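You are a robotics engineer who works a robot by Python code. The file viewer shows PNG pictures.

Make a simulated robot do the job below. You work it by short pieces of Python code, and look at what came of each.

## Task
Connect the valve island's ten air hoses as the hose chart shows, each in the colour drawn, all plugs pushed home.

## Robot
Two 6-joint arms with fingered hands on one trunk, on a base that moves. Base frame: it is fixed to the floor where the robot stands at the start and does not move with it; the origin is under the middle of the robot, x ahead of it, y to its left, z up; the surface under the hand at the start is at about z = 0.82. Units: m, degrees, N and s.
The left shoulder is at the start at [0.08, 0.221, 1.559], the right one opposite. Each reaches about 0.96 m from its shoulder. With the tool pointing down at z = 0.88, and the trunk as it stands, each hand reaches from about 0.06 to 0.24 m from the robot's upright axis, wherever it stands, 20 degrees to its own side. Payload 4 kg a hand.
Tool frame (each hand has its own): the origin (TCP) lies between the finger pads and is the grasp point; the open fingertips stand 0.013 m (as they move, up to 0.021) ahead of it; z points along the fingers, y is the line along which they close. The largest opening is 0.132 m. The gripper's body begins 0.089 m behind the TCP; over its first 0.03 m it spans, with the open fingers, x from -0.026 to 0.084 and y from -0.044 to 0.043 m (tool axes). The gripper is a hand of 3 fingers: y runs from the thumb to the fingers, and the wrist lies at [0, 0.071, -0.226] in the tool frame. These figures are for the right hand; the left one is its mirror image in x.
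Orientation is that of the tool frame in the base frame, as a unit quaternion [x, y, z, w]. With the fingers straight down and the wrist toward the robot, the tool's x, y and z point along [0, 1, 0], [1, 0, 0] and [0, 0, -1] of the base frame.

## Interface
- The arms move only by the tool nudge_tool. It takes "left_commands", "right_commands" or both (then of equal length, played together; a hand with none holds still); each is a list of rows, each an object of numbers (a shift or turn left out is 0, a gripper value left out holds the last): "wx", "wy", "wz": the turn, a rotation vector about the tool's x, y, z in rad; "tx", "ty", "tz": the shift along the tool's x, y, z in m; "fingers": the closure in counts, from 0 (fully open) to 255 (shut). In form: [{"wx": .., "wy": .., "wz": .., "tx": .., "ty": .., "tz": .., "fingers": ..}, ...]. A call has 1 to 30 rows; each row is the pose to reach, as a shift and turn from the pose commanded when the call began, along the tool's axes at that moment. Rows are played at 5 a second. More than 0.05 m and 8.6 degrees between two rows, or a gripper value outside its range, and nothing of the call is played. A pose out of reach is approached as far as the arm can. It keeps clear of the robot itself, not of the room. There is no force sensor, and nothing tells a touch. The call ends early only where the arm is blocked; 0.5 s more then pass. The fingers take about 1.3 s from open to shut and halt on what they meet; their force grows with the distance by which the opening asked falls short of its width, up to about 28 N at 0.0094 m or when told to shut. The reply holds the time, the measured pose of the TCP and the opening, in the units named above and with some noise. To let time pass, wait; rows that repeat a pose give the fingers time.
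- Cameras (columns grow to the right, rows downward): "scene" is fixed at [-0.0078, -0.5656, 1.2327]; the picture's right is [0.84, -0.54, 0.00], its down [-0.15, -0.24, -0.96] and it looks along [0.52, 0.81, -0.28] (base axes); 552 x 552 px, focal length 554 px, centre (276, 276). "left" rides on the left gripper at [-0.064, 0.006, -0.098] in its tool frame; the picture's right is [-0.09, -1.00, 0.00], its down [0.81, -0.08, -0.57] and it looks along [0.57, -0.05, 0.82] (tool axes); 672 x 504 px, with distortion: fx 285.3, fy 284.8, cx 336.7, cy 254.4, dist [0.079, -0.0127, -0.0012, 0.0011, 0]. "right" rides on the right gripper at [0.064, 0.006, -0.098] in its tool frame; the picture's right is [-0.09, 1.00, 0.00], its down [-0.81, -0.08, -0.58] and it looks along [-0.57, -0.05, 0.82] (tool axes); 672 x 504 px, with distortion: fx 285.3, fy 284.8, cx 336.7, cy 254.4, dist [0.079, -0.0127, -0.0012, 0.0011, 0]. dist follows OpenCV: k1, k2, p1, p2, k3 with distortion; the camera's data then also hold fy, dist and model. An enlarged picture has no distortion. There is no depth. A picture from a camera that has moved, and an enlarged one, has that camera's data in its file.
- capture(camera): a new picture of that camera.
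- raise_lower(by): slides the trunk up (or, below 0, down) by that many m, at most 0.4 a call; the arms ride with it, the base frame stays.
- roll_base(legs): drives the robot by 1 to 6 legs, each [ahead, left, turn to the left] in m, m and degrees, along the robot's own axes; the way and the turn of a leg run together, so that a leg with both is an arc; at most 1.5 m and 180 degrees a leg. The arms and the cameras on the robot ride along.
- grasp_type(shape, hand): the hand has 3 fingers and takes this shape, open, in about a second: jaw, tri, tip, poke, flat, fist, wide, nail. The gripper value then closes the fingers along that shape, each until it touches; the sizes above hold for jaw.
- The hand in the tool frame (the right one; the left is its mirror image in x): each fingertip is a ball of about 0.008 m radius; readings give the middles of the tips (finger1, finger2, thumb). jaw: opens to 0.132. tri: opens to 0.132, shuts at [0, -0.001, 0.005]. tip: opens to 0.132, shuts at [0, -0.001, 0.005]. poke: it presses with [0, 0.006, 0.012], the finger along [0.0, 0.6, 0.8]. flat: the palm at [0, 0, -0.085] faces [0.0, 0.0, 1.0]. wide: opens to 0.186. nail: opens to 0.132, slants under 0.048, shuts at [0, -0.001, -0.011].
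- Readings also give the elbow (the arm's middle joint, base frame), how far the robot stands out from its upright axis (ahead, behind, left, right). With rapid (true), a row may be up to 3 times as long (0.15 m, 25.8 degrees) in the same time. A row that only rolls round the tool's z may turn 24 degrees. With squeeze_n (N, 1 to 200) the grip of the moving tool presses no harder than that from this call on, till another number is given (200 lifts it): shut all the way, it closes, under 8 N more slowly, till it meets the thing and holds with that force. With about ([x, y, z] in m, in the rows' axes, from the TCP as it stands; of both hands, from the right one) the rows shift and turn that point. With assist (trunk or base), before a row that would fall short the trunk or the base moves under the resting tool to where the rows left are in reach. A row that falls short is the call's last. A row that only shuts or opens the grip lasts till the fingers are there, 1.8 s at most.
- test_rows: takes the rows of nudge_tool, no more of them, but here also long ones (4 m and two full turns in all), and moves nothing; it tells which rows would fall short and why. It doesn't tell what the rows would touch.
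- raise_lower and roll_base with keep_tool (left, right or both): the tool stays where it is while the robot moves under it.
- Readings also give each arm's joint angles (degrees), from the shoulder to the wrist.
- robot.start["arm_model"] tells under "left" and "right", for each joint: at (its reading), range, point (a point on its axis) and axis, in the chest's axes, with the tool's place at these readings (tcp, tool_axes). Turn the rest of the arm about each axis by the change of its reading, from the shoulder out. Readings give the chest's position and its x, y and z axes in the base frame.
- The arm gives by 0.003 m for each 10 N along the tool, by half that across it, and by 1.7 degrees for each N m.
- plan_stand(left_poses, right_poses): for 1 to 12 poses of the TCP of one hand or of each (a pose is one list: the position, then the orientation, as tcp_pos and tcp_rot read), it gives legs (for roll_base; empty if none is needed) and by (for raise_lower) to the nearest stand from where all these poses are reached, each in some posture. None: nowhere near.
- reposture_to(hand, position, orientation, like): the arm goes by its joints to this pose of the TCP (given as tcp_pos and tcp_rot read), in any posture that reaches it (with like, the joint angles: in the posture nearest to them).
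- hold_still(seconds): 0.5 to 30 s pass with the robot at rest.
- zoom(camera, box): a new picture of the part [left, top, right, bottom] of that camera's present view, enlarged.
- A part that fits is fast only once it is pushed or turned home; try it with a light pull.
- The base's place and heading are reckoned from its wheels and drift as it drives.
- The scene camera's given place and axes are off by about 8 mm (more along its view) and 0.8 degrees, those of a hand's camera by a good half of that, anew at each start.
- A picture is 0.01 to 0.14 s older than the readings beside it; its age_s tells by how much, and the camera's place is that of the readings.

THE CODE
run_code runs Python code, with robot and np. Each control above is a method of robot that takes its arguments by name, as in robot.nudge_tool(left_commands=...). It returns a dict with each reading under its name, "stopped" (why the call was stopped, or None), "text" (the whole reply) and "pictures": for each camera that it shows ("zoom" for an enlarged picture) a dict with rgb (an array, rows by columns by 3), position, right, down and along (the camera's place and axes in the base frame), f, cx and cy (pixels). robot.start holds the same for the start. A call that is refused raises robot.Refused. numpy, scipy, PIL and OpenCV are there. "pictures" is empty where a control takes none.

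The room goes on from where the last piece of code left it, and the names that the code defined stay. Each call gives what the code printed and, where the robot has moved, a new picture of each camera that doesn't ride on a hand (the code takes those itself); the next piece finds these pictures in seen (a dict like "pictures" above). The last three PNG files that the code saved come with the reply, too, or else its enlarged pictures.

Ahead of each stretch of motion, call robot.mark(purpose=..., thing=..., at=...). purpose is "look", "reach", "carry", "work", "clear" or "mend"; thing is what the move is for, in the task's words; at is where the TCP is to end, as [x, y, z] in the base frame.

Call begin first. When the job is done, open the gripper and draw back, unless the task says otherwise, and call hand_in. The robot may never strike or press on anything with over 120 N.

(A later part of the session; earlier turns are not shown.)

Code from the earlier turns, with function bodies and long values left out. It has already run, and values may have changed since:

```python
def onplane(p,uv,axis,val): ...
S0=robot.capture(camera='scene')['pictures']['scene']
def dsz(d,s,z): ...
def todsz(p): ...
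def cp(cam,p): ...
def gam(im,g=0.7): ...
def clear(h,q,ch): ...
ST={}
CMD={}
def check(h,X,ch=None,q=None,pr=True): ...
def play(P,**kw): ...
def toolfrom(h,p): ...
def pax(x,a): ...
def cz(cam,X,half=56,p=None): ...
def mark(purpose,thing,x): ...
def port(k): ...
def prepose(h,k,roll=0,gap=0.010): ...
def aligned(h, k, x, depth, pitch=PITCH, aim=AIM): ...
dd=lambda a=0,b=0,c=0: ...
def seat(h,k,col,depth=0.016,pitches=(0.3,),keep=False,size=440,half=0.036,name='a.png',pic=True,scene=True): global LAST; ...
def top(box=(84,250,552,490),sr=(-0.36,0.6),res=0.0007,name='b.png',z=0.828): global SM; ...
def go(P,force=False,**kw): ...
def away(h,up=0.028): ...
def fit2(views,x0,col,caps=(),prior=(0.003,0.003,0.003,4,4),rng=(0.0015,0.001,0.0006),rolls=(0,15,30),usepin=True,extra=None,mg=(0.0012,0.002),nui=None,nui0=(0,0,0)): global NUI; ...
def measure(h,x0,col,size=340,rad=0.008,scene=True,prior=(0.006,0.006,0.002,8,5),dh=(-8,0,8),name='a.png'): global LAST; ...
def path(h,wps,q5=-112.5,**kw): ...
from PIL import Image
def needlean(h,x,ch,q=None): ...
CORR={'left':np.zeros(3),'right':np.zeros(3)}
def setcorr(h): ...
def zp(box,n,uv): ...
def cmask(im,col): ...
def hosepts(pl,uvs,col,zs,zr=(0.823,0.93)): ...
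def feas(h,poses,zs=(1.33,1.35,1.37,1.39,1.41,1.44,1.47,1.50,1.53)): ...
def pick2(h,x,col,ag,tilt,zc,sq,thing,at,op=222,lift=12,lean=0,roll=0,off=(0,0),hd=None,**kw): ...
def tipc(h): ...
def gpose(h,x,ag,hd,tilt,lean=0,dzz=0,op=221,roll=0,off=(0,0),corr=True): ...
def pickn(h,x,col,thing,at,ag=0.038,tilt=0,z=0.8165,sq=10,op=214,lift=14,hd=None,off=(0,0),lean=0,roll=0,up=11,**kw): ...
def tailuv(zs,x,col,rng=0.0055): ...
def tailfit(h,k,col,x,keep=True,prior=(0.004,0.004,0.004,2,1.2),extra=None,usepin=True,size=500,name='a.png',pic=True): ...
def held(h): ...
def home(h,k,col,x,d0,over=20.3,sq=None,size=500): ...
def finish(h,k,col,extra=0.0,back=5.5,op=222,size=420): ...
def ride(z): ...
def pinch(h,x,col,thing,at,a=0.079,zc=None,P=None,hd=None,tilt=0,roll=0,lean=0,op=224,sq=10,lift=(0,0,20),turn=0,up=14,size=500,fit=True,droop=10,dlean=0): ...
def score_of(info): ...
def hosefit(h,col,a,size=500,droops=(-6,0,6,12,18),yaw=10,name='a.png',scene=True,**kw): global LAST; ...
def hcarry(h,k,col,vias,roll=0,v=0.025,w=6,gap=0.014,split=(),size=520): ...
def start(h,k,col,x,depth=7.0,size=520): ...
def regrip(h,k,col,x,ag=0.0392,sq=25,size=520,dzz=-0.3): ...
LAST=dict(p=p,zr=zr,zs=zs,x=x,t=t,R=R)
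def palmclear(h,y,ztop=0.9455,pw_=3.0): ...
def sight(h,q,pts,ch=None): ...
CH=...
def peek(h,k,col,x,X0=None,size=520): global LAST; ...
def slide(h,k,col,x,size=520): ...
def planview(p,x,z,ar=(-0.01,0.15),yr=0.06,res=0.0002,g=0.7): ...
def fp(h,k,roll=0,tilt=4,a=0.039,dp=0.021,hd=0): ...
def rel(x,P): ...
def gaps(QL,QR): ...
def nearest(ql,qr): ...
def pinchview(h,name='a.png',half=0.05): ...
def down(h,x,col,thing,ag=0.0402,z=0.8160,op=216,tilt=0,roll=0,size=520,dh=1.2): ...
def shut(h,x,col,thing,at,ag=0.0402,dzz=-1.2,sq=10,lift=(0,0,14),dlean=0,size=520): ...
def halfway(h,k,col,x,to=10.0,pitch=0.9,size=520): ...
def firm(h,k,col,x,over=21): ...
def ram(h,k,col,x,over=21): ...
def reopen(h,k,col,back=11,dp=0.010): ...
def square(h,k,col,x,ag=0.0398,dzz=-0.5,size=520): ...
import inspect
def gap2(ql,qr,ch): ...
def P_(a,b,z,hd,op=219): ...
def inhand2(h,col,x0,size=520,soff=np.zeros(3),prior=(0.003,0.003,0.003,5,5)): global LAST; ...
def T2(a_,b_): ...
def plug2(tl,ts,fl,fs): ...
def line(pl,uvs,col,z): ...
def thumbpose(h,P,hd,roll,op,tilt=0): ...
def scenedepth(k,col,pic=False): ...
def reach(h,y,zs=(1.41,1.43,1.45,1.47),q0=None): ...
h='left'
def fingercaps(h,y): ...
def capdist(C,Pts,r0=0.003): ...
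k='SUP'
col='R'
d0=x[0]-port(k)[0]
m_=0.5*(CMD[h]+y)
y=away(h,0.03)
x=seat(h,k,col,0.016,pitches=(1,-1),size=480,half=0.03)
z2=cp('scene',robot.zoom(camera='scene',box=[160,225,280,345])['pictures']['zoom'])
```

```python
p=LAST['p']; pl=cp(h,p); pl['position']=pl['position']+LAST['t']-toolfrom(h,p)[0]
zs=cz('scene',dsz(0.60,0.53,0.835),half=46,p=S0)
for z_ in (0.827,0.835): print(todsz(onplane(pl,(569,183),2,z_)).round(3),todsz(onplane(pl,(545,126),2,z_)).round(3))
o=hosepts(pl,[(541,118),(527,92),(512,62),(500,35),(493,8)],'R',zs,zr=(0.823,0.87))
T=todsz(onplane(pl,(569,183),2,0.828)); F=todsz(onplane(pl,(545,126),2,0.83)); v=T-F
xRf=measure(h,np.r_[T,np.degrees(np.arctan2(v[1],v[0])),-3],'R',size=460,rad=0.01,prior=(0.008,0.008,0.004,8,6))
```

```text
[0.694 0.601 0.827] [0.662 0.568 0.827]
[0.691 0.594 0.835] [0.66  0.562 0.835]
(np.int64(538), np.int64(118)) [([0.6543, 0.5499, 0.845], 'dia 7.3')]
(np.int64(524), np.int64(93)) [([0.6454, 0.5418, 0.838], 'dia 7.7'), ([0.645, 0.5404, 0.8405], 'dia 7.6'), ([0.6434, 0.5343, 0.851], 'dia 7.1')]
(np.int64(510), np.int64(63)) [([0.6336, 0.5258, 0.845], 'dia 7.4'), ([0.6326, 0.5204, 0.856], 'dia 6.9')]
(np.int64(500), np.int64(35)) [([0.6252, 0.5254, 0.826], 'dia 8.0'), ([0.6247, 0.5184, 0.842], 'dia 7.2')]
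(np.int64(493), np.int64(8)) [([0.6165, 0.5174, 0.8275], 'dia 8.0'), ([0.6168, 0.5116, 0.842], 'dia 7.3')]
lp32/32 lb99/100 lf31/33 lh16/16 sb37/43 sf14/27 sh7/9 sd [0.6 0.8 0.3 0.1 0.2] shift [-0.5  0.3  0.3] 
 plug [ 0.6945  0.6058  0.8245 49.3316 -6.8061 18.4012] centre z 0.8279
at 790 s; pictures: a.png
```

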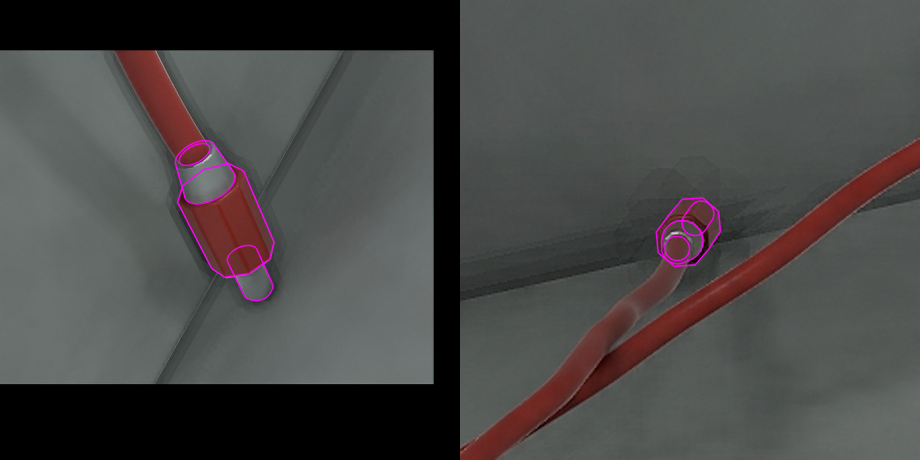

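```python
x=xRf; pl=cp(h,LAST['p']); pl['position']=pl['position']+NUI
for (u,v),z_ in zip([(538,118),(524,93),(510,63),(500,35),(493,8)],(0.8318,0.834,0.837,0.839,0.841)):
    P=line(pl,[(u,v)],'R',z_)[0]; print(P.round(4),rel(x,P))
def wallgap(h,y):
    return min(0.603-max(a_[1],b_[1])-r for a_,b_,r in fingercaps(h,y))
for a_,P in ((80,[0.6435,0.5445,0.838]),(88,[0.639,0.538,0.839])):
  for hd_ in (45,55):
    for roll,tl in ((-4,0),(-10,0),(-15,0),(-10,6),(-15,6),(-20,4)):
        G=gpose(h,np.r_[P,hd_,0],0,hd_,tl,op=226,roll=roll); print(a_,hd_,roll,tl,reach(h,G,zs=(1.40,1.429)),'wall %.3f'%wallgap(h,G))
```

```text
[0.6585 0.563  0.8318] [ 55.9  -0.6 831.8]
[0.6471 0.5485 0.834 ] [ 74.3  -1.5 834. ]
[0.6352 0.534  0.837 ] [ 93.   -1.9 837. ]
[0.6256 0.5238 0.839 ] [107.   -1.2 839. ]
[0.6175 0.516  0.841 ] [118.3  -0.1 841. ]
80 45 -4 0 1.40:  34/ -96 c0.005 | 1.43: -- wall 0.004
80 45 -10 0 1.40:  42/ -96 c-0.003 | 1.43:  31/ -89 c-0.003 wall 0.001
80 45 -15 0 1.40:  46/ -95 c-0.009 | 1.43:  37/ -89 c-0.009 wall -0.000
80 45 -10 6 1.40:  51/ -95 c0.005 | 1.43:  43/ -90 c0.005 wall 0.003
80 45 -15 6 1.40:  55/ -94 c-0.002 | 1.43:  48/ -88 c-0.002 wall 0.001
80 45 -20 4 1.40:  56/ -93 c-0.010 | 1.43:  49/ -87 c-0.010 wall -0.001
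80 55 -4 0 1.40:  26/ -97 c0.008 | 1.43: -- wall 0.011
80 55 -10 0 1.40:  39/ -99 c0.002 | 1.43:  26/ -91 c0.002 wall 0.009
80 55 -15 0 1.40:  45/ -98 c-0.004 | 1.43:  36/ -92 c-0.004 wall 0.008
80 55 -10 6 1.40:  48/ -99 c0.010 | 1.43:  40/ -93 c0.010 wall 0.011
80 55 -15 6 1.40:  54/ -97 c0.005 | 1.43:  46/ -92 c0.005 wall 0.010
80 55 -20 4 1.40:  55/ -96 c-0.003 | 1.43:  48/ -91 c-0.003 wall 0.008
88 45 -4 0 1.40:  38/ -98 c0.011 | 1.43:  25/ -90 c0.011 wall 0.010
88 45 -10 0 1.40:  45/ -97 c0.004 | 1.43:  36/ -91 c0.004 wall 0.008
88 45 -15 0 1.40:  50/ -97 c-0.002 | 1.43:  42/ -91 c-0.002 wall 0.006
88 45 -10 6 1.40:  54/ -96 c0.011 | 1.43:  47/ -91 c0.011 wall 0.010
88 45 -15 6 1.40:  58/ -95 c0.005 | 1.43:  51/ -90 c0.005 wall 0.008
88 45 -20 4 1.40:  58/ -94 c-0.003 | 1.43:  52/ -89 c-0.003 wall 0.006
88 55 -4 0 1.40:  33/-100 c0.015 | 1.43: -- wall 0.017
88 55 -10 0 1.40:  43/-101 c0.009 | 1.43:  32/ -94 c0.009 wall 0.016
88 55 -15 0 1.40:  49/-100 c0.002 | 1.43:  40/ -94 c0.002 wall 0.014
88 55 -10 6 1.40:  51/-100 c0.017 | 1.43:  43/ -95 c0.017 wall 0.018
88 55 -15 6 1.40:  56/ -99 c0.012 | 1.43:  49/ -93 c0.012 wall 0.016
88 55 -20 4 1.40:  58/ -97 c0.003 | 1.43:  51/ -92 c0.003 wall 0.014
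at 790 s; pictures: none, as the robot has not moved
```

```python
zc_=cz(h,dsz(0.77,0.60,0.84),half=84,p=LAST['p']); Image.fromarray(gam(zc_['rgb'],0.6)).resize((1008,756),Image.BICUBIC).save('a.png')
zs=cz('scene',dsz(0.76,0.60,0.85),half=46,p=S0); Image.fromarray(gam(zs['rgb'],0.6)).resize((1104,1104),Image.BICUBIC).save('c.png')
```

```text
at 790 s; pictures: a.png, c.png
```

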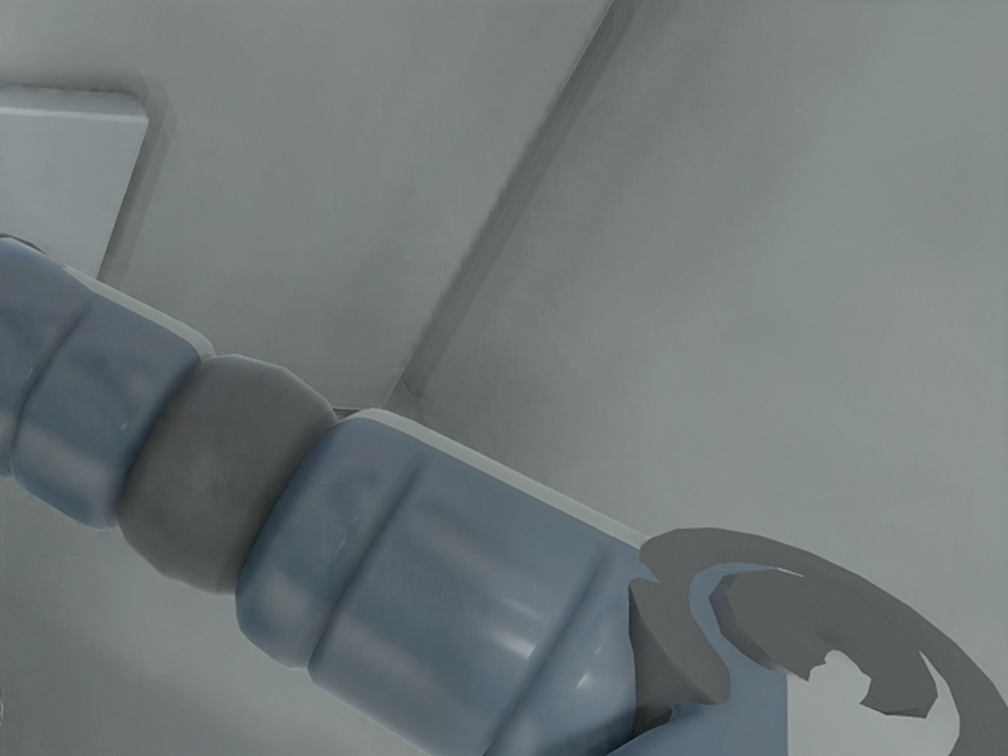

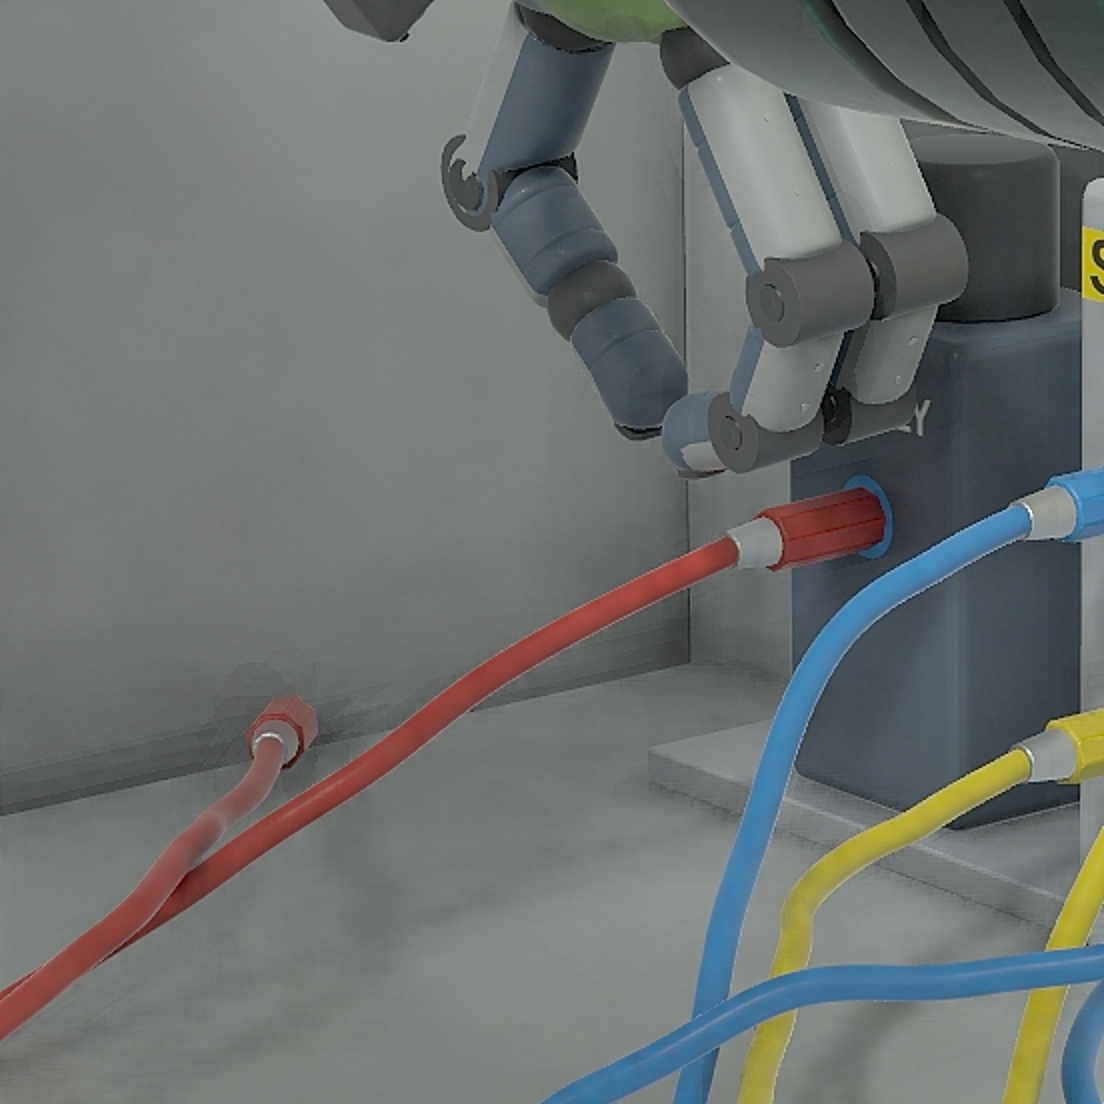

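```python
CORR[h]=np.array([0.0,-0.0005,0.0])
G=gpose(h,np.r_[0.6418,0.542,0.837,56,0],0,56,5,op=222,roll=-9); hov=G.copy(); hov[2]+=0.028; hov[1]-=0.004; hov[6]=218
X=path(h,[[0.668,0.485,0.915,22,6,-3,220,0],[0.648,0.525,0.885,47,5,-7,218,0],hov],v=0.025,w=7); b,Q=check(h,X); print([round(wallgap(h,y),3) for y in X],[round(clear(h,q,CH),3) for q in Q])
mark('reach','red hose',G); go({h:X})
x=measure(h,xRf,'R',size=460,rad=0.005,dh=(-4,0,4),prior=(0.004,0.004,0.003,4,4)); setcorr(h)
pl=cp(h,LAST['p']); pl['position']=pl['position']+NUI; Image.fromarray(gam(pl['rgb'],0.7)).save('b.png')
```

```text
left 10 rows; unreachable [] margin 12@6 clear 0.021@9 q end [  18.   38.   47.  -27. -100.  -52.] max dq 7.0
[np.float64(0.072), np.float64(0.066), np.float64(0.059), np.float64(0.053), np.float64(0.045), np.float64(0.036), np.float64(0.029), np.float64(0.024), np.float64(0.022), np.float64(0.022)] [np.float64(0.048), np.float64(0.052), np.float64(0.054), np.float64(0.055), np.float64(0.056), np.float64(0.045), np.float64(0.035), np.float64(0.027), np.float64(0.023), np.float64(0.021)]
left 10 rows; unreachable [] margin 12@6 clear 0.021@9 q end [  18.   38.   47.  -27. -100.  -52.] max dq 7.0
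lp16/16 lb64/69 lf26/26 lh11/11 sb33/43 sf15/28 sh7/9 sd [0.7 1.  0.3 0.2 0.3] shift [-0.1  0.6  0.6] 
 plug [ 0.6936  0.6048  0.8248 49.6505 -7.0008 21.2436] centre z 0.8283
corr [-0.6  0.7 -0.5] meas-vis [-0.6  0.4 -0.4]
at 792 s; pictures: scene, a.png, b.png
```

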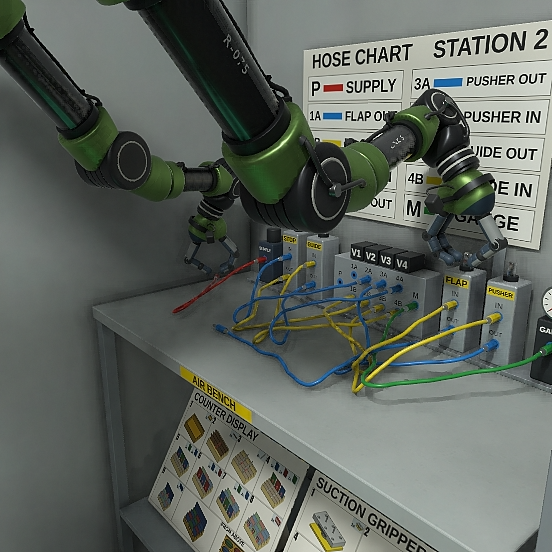

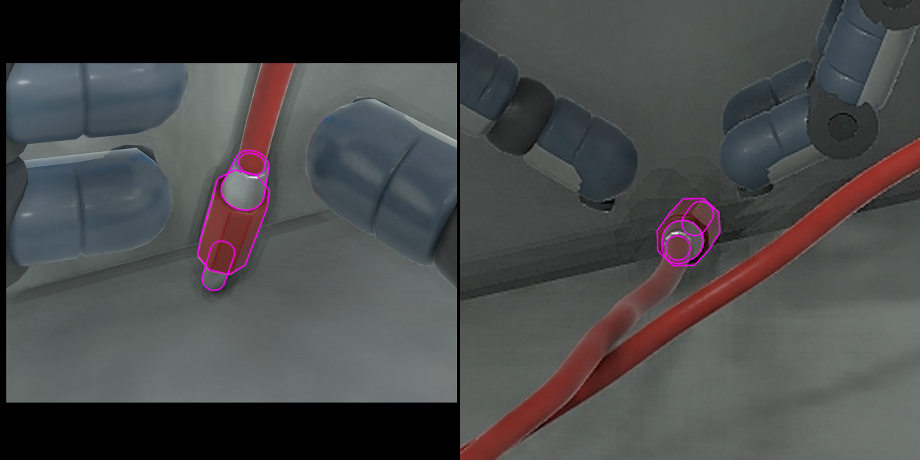

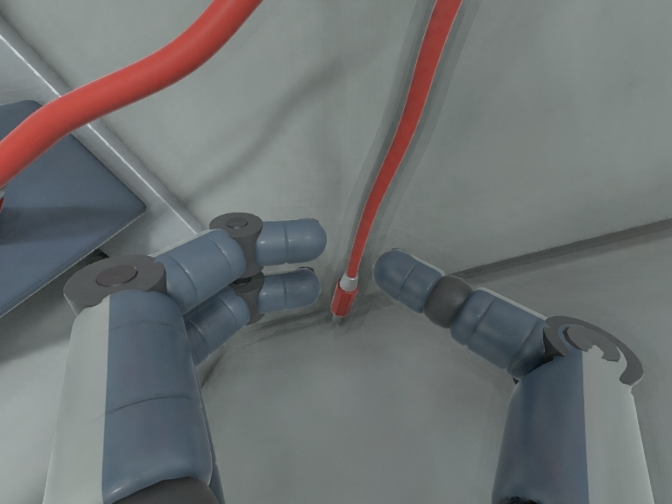

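```python
pl_old=cp(h,p); pl_old['position']=pl_old['position']+np.array([0,0,0])
Pold=cp(h,p); Pold['position']=Pold['position']+dsz(-0.0011,-0.0028,-0.0013)
for z_ in (0.830,0.834,0.838,0.842):
    A_=np.array([rel(x,P) for P in line(pl,[(355,262),(360,240),(367,218),(376,195),(387,172),(398,150)],'R',z_)])
    B_=np.array([rel(x,P) for P in line(Pold,[(538,118),(524,93),(510,63),(500,35),(493,8)],'R',z_)])
    print(z_,[(a_,round(np.interp(a_,A_[:,0],A_[:,1]),1),round(np.interp(a_,B_[:,0],B_[:,1]),1)) for a_ in (62,80,95)])
```

```text
0.83 [(62, np.float64(-0.4), np.float64(-1.8)), (80, np.float64(-0.7), np.float64(-1.8)), (95, np.float64(-0.2), np.float64(-1.2))]
0.834 [(62, np.float64(-0.6), np.float64(-2.7)), (80, np.float64(-1.0), np.float64(-2.9)), (95, np.float64(-0.7), np.float64(-2.4))]
0.838 [(62, np.float64(-1.0), np.float64(-3.8)), (80, np.float64(-1.4), np.float64(-4.0)), (95, np.float64(-1.1), np.float64(-3.5))]
0.842 [(62, np.float64(-1.4), np.float64(-4.8)), (80, np.float64(-1.6), np.float64(-5.0)), (95, np.float64(-1.7), np.float64(-4.7))]
at 792 s; pictures: none, as the robot has not moved
```

```python
u=np.radians(x[3]); g=pax(x,0.080)-0.0012*np.array([-np.sin(u),np.cos(u),0]); g[2]=0.8362; print(g)
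x=pinch(h,x,'R','red hose',prepose(h,'P',5),P=g,hd=54,tilt=4,roll=-9,op=224,lift=(-12,-20,26),turn=-6,size=500,droop=10,up=13)
p=robot.capture(camera=h)['pictures'][h]; Image.fromarray(gam(p['rgb'],0.7)).save('b.png')
z2=cp('scene',robot.zoom(camera='scene',box=[160,215,360,415])['pictures']['zoom']); Image.fromarray(gam(z2['rgb'],0.7)).resize((1104,1104),Image.BICUBIC).save('c.png')
```

```text
[0.6431 0.5435 0.8362]
left 3 rows; unreachable [] margin 19@0 clear 0.012@1 q end [ 19.  41.  35. -27. -93. -51.] max dq 6.0
pressed [ 1.1  0.7 -0.5] [[-0.0111, 0.0081, -0.0106], [0.0124, 0.0072, -0.0088], [-0.0002, -0.0104, -0.0107]]
left 5 rows; unreachable [] margin 15@4 clear 0.014@0 q end [  17.   34.   54.  -29. -100.  -60.] max dq 6.0
[[-0.0114, 0.0084, -0.0102], [0.0124, 0.0072, -0.0088], [-0.0002, -0.0104, -0.0107]]
lp7/8 lb60/61 lf27/28 lh13/13 sb6/6 sf2/3 sd [0.3 0.4 0.3 0.3 0.3] [  0.668    0.5899   0.8436  59.9579 -15.6828  13.4738]
in hand: tip [ 73.1 -20.8  10.9] dir [ 0.921 -0.248  0.3  ]
at 796 s; pictures: scene, a.png, b.png, c.png
```

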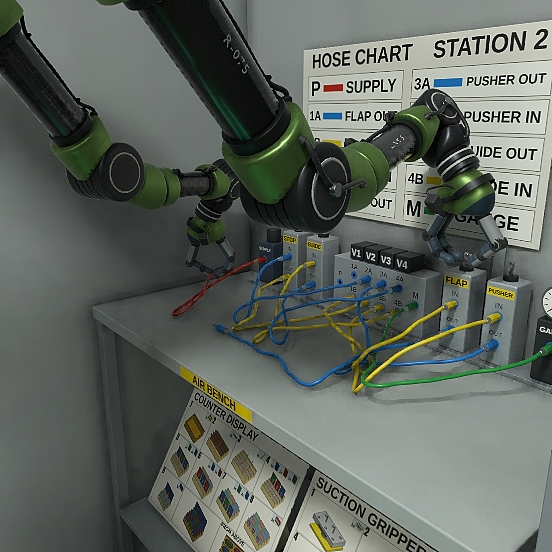

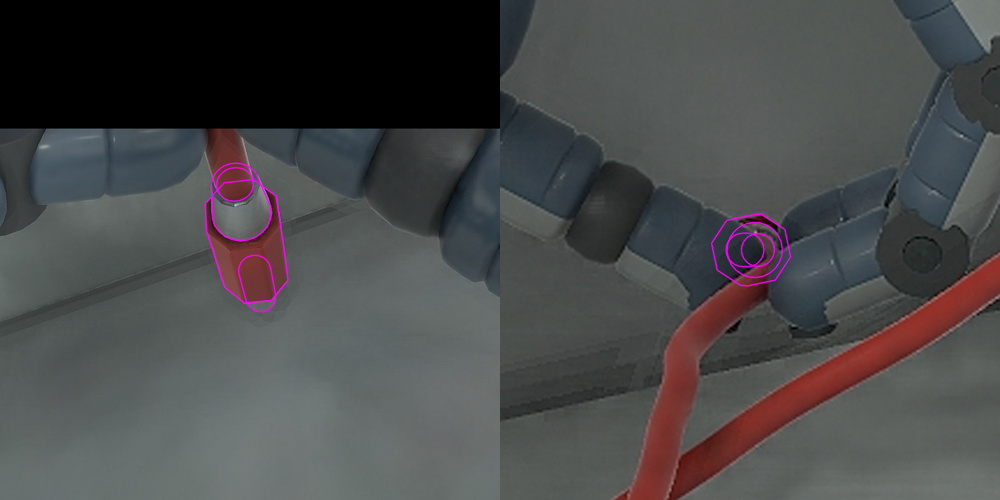

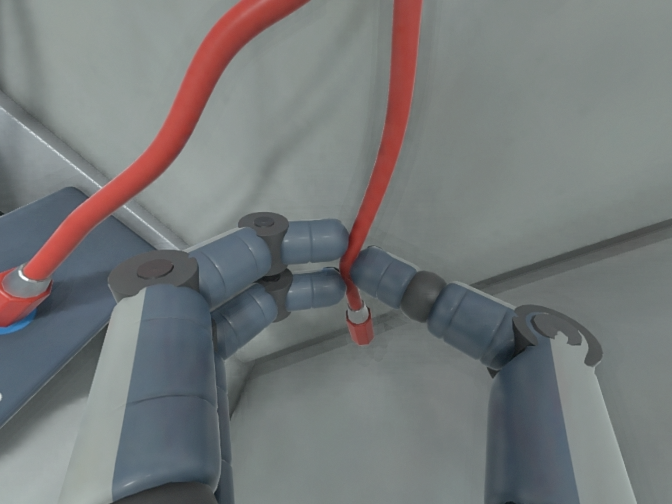

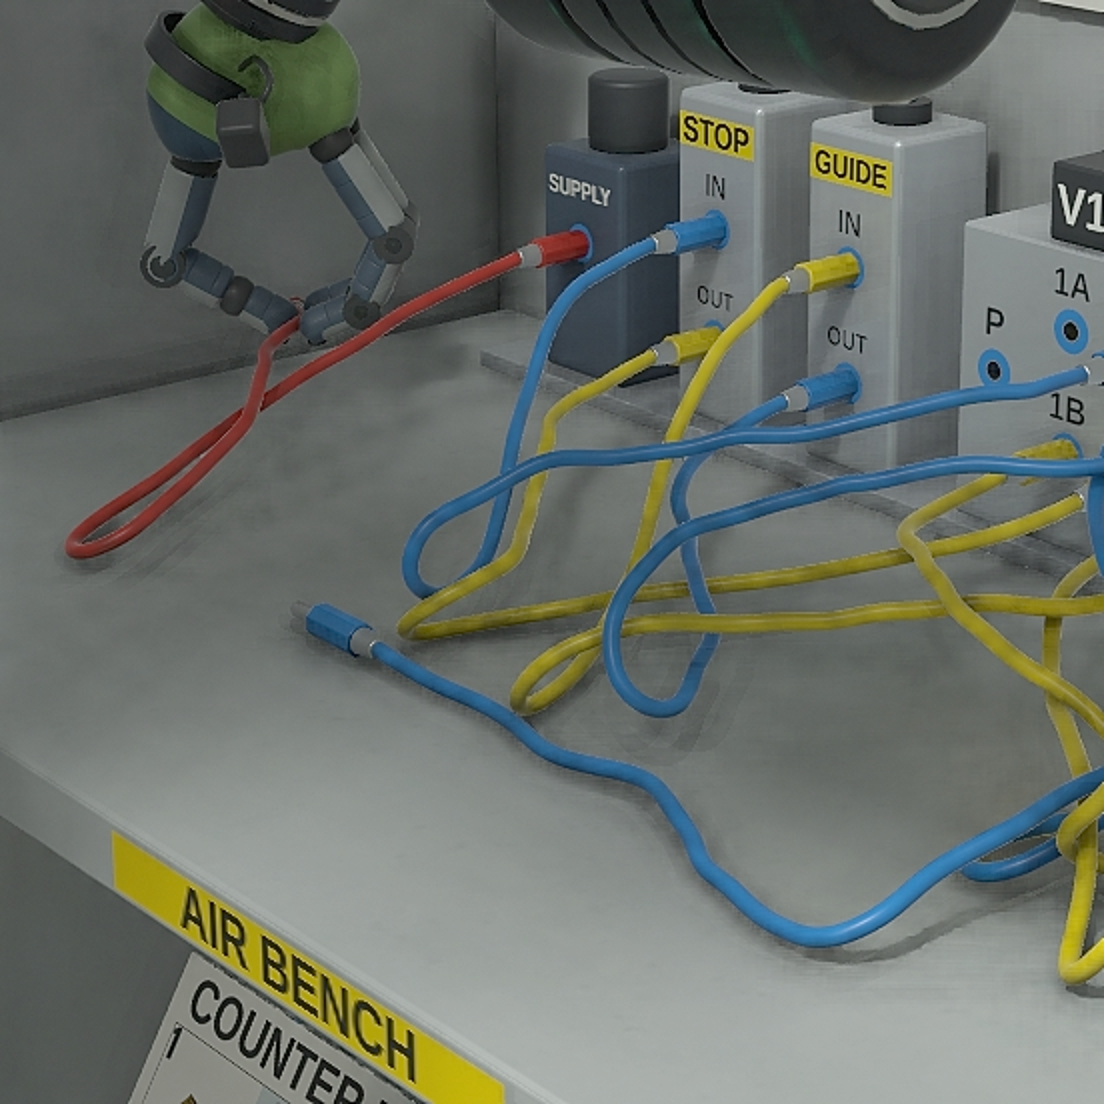

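```python
k='P'; col='R'; LAST['p']=p
x=hcarry(h,k,col,[[0.617,0.49,0.91,34,12,-8,255,0],[0.608,0.39,0.952,5,18,-7,255,0],[0.618,0.275,0.95,-13,19,-6,255,0],[0.634,0.213,0.922,-14,19,-6,255,0]],roll=6,v=0.028,w=6.5,gap=0.016)
z2=cp('scene',robot.zoom(camera='scene',box=[180,215,380,415])['pictures']['zoom']); Image.fromarray(gam(z2['rgb'],0.7)).resize((1104,1104),Image.BICUBIC).save('c.png')
```

```text
pre [  0.642   0.205   0.878 -12.411  19.822  -6.    255.      0.   ]
left 18 rows; unreachable [] margin 12@2 clear 0.034@0 q end [-17.  16.  84. -36. -84. -80.] max dq 11.0
[[-0.0121, 0.0079, -0.0099], [0.0118, 0.0077, -0.01], [-0.0003, -0.0092, -0.0108]]
ring 78 [-0.5 -4.5 -0. ] lp8/9 lb52/64 lf30/30 lh13/13 sp22/22 sb22/24 sd [0.2 0.1 0.1 0.2 0.2] 
 tip-port [-17.9   0.8  -1.9] hd,pitch,roll [ 3.  -0.8 52. ] | vs model [-3.5  3.8  0.7  2.8 -1.1] | tool-cmd [ 1.5 -3.2 -2. ] [ 0.19 -0.11 -0.05] lean -3.1
at 801 s; pictures: scene, a.png, c.png
```

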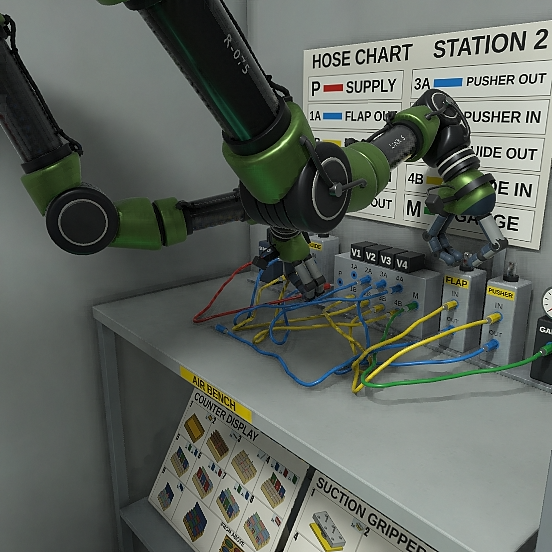

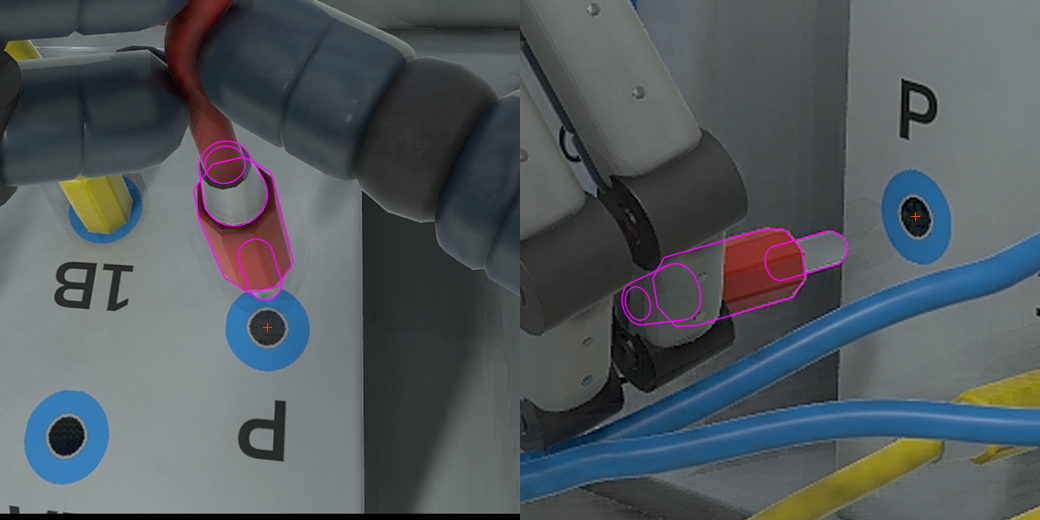

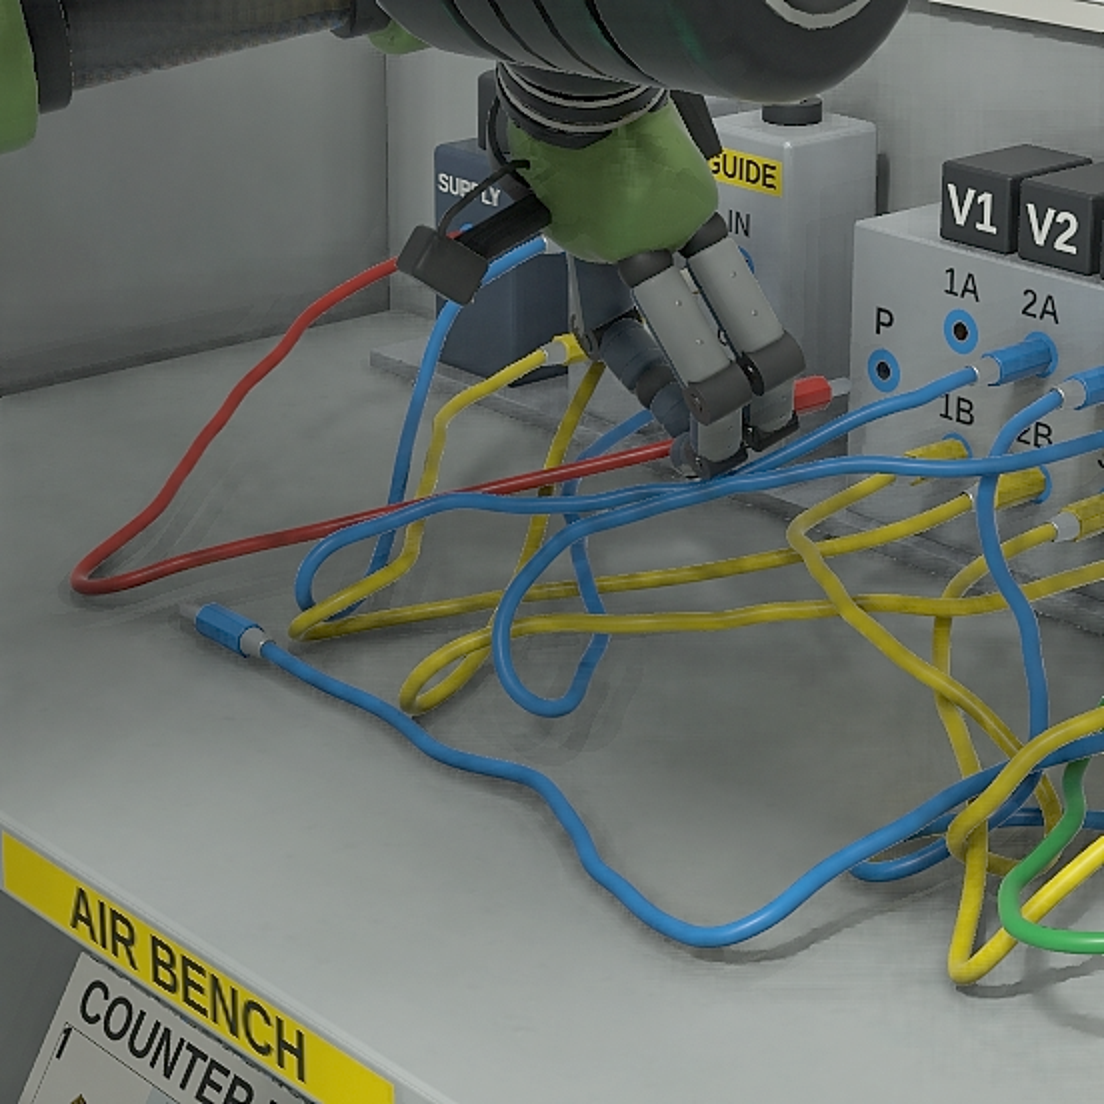

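```python
x=start(h,k,col,x,depth=8.8)
```

```text
left 6 rows; unreachable [] margin 35@0 clear 0.112@3 q end [-15.  18.  80. -35. -79. -82.] max dq 1.0
[[-0.0128, 0.0089, -0.0095], [0.0118, 0.0077, -0.01], [-0.0003, -0.0092, -0.0108]]
ring 59 [-0.6 -2.5 -0.6] lb46/61 lf31/32 lh6/12 sb20/32 sd [0.2 0.2 0.2 0.4 0.3] 
 tip-port [5.3 0.1 0.2] hd,pitch,roll [-1.6 -0.7 13.1] | vs model [-0.9 -0.6 -0.7 -1.3 -1.7] | tool-cmd [-1.  -2.2 -1.4] [-0.16  0.09  0.18] lean -2.7
at 803 s; pictures: scene, a.png
```

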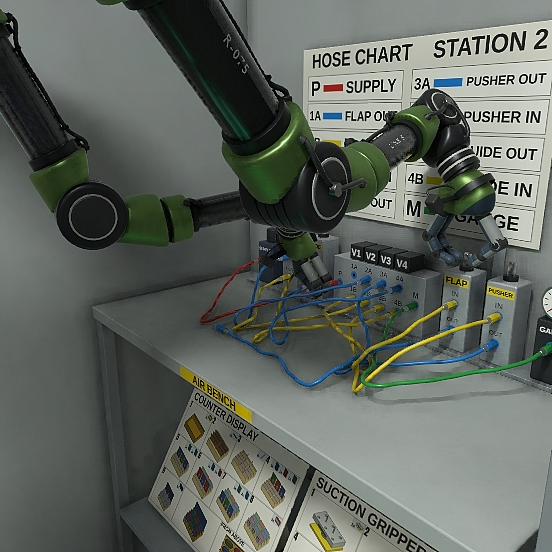

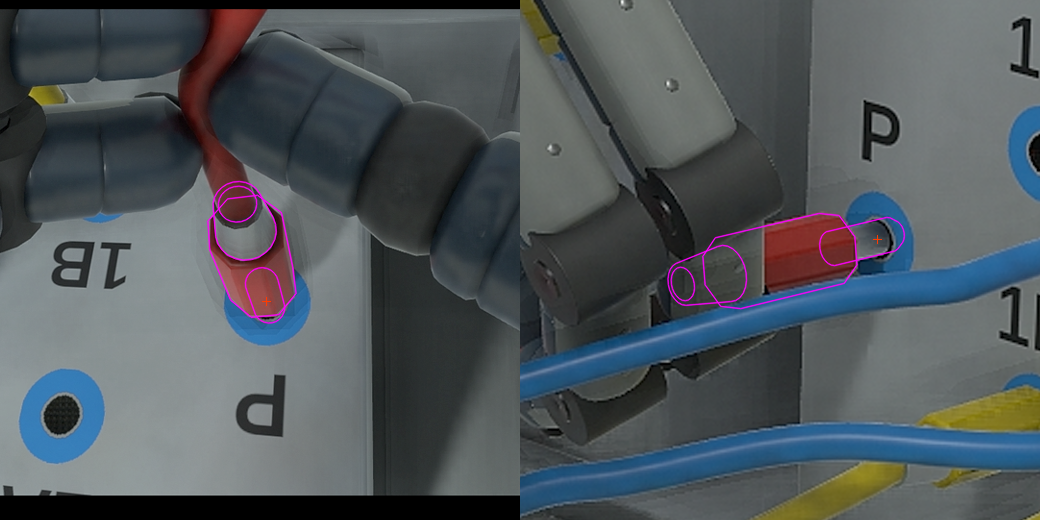

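```python
c0=CMD[h].copy(); play({h:np.array([c0+dd(1.8)])}); LAST['t']=LAST['t']+dsz(0.0018,0,0)
x=slide(h,k,col,x)
```

```text
left 5 rows; unreachable [] margin 23@3 clear 0.054@4 q end [-15.  37.  52. -35. -91. -72.] max dq 9.0
Traceback (most recent call last):
  File "code427", line 2, in <module>
    x=slide(h,k,col,x)
  File "code238", line 8, in slide
    X=np.array(X); mark('reach',COLN[col]+' hose plug',X[-1]); go({h:X}); print(ST[h+'_fingertips']); HOSEG[h]=False
                                                               ~~^^^^^^^
  File "code82", line 15, in go
    return play(P,**kw)
  File "code18", line 77, in play
    r=upd(robot.nudge_tool(**{h+'_commands':rows(h,X[a_:b_]) for h,X in P.items()},**kw))
          ~~~~~~~~~~~~~~~~^^^^^^^^^^^^^^^^^^^^^^^^^^^^^^^^^^^^^^^^^^^^^^^^^^^^^^^^^^^^^^
Refused: row 3 steps farther than a row can; nothing moved
at 803 s; pictures: scene
```

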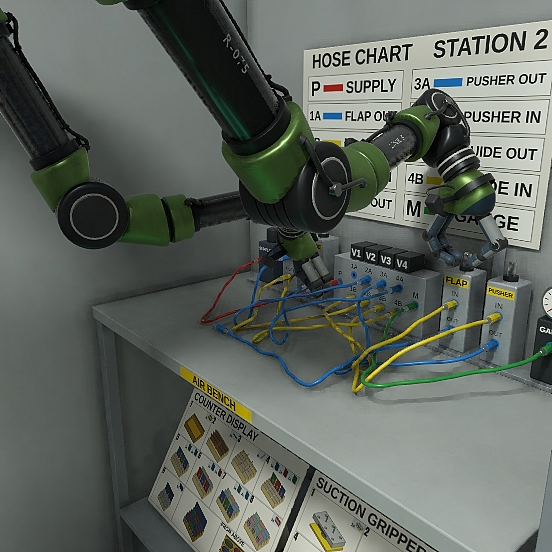

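```python
src_=inspect.getsource(slide).replace("max(3,int((a0-0.0445)/0.010)+2)","max(3,int((a0-0.0445)/0.006)+2)").replace("def slide(","def slide2(")
exec(src_,globals()); x=slide2(h,k,col,x)
```

```text
left 7 rows; unreachable [] margin 23@4 clear 0.054@6 q end [-15.  37.  52. -35. -91. -72.] max dq 6.0
[[-0.012, 0.0159, -0.0111], [0.0125, 0.0159, -0.0107], [-0.0004, -0.0171, -0.0129]]
ring 63 [-0.5 -1.8 -0.8] lb64/67 lf22/22 lh11/11 sb19/26 sf7/10 sh7/9 sd [0.2 0.2 0.2 0.3 0.3] 
 DEPTH 8.3 [-0.2  0.2] hd,pitch [-1.7  3.2] | tool-cmd [ 0.7 -2.4 -1.3] [-0.1  -0.09  0.28] lean -3.5
tips [[52.6, -18.7, -0.8], [28.1, -18.0, 0.8], [41.8, 14.6, -1.3]]
at 805 s; pictures: scene, a.png
```

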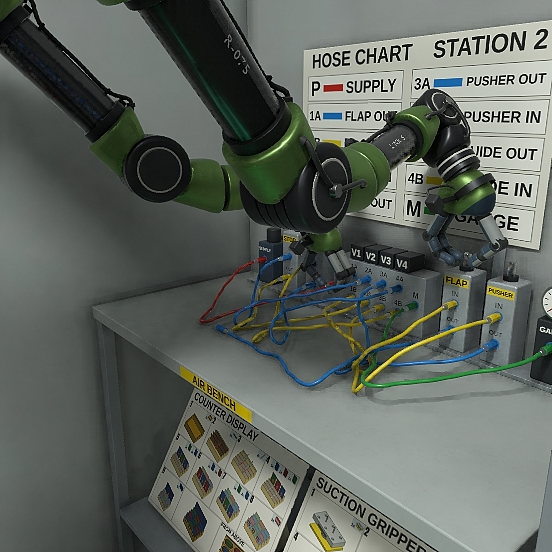

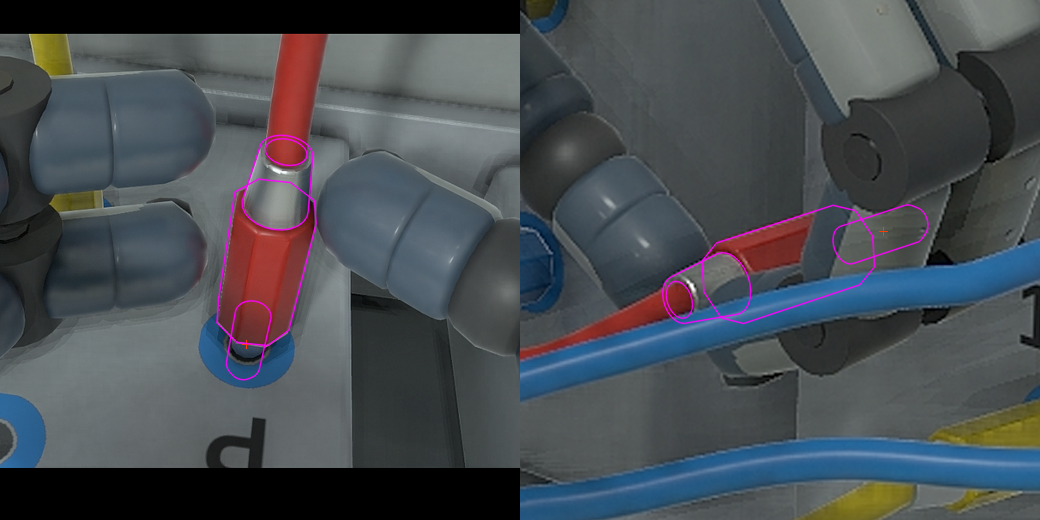

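```python
for k_ in ('2A','GUIDE_IN','1B','GUIDE_OUT'):
    Pts=np.array([port(k_)-[a_,0,0] for a_ in np.linspace(0,0.036,10)]); y_=fp(h,k,-6,dp=0.016); y_[6]=238; y2=y_.copy(); y2[6]=222
    print(k_,round(capdist(fingercaps(h,y_),Pts,0.006)*1000,1),round(capdist(fingercaps(h,y2),Pts,0.006)*1000,1))
x=regrip(h,k,col,x,ag=0.0398,sq=27,dzz=-0.5)
```

```text
2A 12.2 8.1
GUIDE_IN 8.1 3.5
1B 15.9 15.9
GUIDE_OUT 44.2 42.0
left 2 rows; unreachable [] margin 25@0 clear 0.052@0 q end [-15.  37.  52. -35. -90. -75.] max dq 0.0
adj [1.  1.1 0.2] [-2.9 -0.8] [[-0.0116, 0.0094, -0.01], [0.0122, 0.0119, -0.0107], [0.0004, -0.0123, -0.0137]]
ring 64 [-1.2 -2.1 -1.6] lb42/49 lf17/17 lh2/9 sb11/15 sf5/8 sd [0.2 0.2 0.2 0.4 0.4] 
 DEPTH 8.4 [-0.1  0.1] hd,pitch [-0.6  2.8] | tool-cmd [ 0.8 -2.6 -1.7] [-0.11 -0.02  0.14] lean -3.6
[ 39.8  -2.5 -10.2] [ 0.996 -0.048  0.07 ]
at 806 s; pictures: scene, a.png
```

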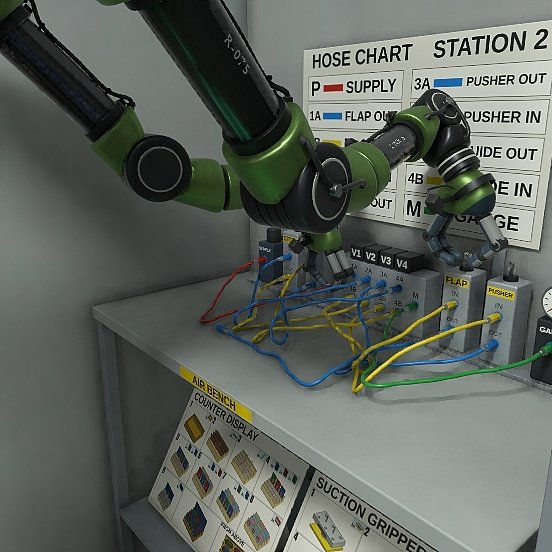

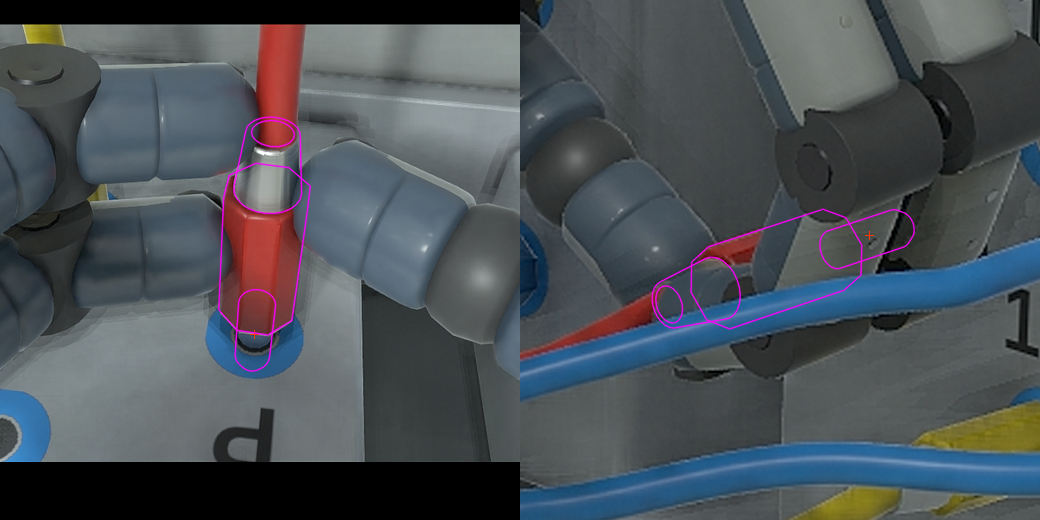

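```python
x[4]-=0.3; x=ram(h,k,col,x,over=21.0)
```

```text
left 6 rows; unreachable [] margin 24@0 clear 0.029@5 q end [-14.  43.  41. -34. -88. -74.] max dq 1.0
[[-0.0116, 0.0094, -0.01], [0.0122, 0.0119, -0.0107], [-0.0005, -0.0109, -0.0142]]
ring 58 [-0.4 -1.7 -0.4] lb41/48 lf14/15 lh7/10 sb12/15 sf2/6 sh1/2 sd [0.2 0.3 0.2 0.4 0.4] 
 DEPTH 16.1 [-0.1 -0.2] hd,pitch [-0.2 -0. ] | tool-cmd [-3.5 -2.4 -2.3] [-0.14 -0.15  0.19] lean -2.4
at 808 s; pictures: scene, a.png
```

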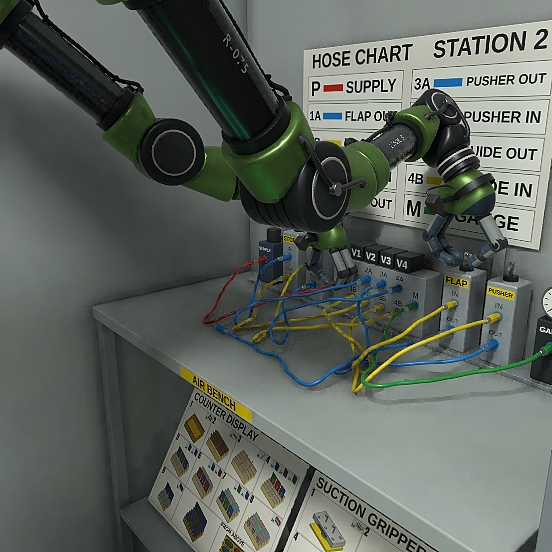

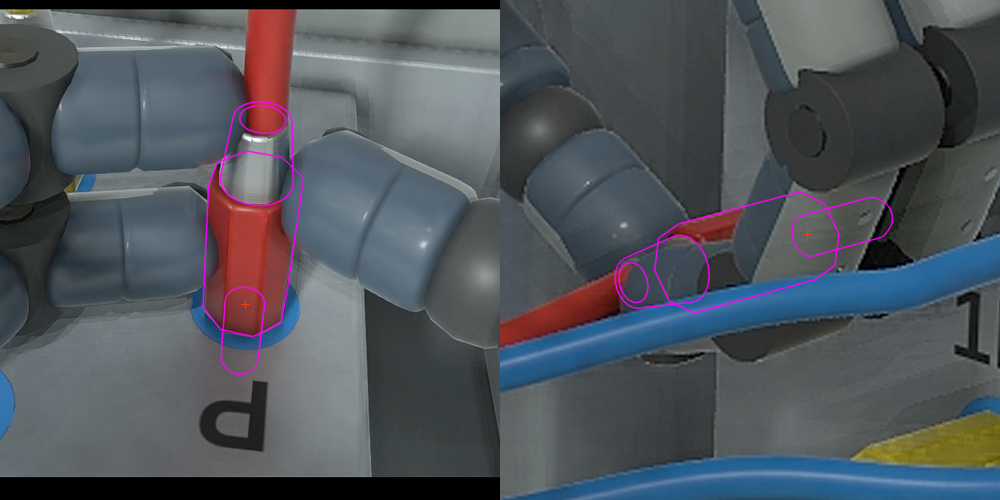

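```python
x=finish(h,k,col,extra=0.6,back=7.0,op=224)
y=away(h,0.03); y[0]-=0.008; go({h:np.array([CMD[h]+0.4*(y-CMD[h]),y])})
x=seat(h,k,col,0.016,pitches=(1,-1),size=480,half=0.03); top(box=(150,260,420,430),sr=(-0.1,0.5),res=0.0006,name='b.png')
z2=cp('scene',robot.zoom(camera='scene',box=[190,270,340,420])['pictures']['zoom']); Image.fromarray(gam(z2['rgb'],0.7)).resize((1104,1104),Image.BICUBIC).save('c.png')
```

```text
ring 58 [-0.1 -1.6 -0.1] lb39/50 lf15/15 lh1/10 sb11/15 sf2/6 sd [0.2 0.3 0.3 0.4 0.4] 
 DEPTH 16.1 [-0.1 -0.3] hd,pitch [-0.1 -0.5] | tool-cmd [ 2.3 -2.5 -2. ] [-0.2   0.14  0.15] lean -4.1
after pull 16.1
ring 63 [-0.4 -2.3 -0.4] lb66/73 lf23/23 lh6/11 sb17/24 sf6/7 sh6/6 sd [0.2 0.2 0.2 0.3 0.4] 
 DEPTH 16.2 [ 0.2 -0.2] hd,pitch [ 0.5 -0.2] | tool-cmd [ 1.6 -2.9 -1.4] [-0.27  0.03  0.18] lean -3.7
left 2 rows; unreachable [] margin 19@1 clear 0.043@0 q end [-15.  35.  60. -35. -96. -79.] max dq 8.0
arm gap 0.078
ring 63 [-0.7 -2.7 -0.6] lb71/74 lf23/23 lh11/11 sb34/68 sf14/21 sh8/9 sd [0.1 0.2 0.2 0.3 0.3] 
 DEPTH 16.2 [ 0.3 -0.3] hd,pitch [ 0.6 -0.2] | tool-cmd [-0.4 -2.1 -0.9] [-0.15  0.2   0.14] lean -3.3
at 811 s; pictures: scene, a.png, b.png, c.png
```

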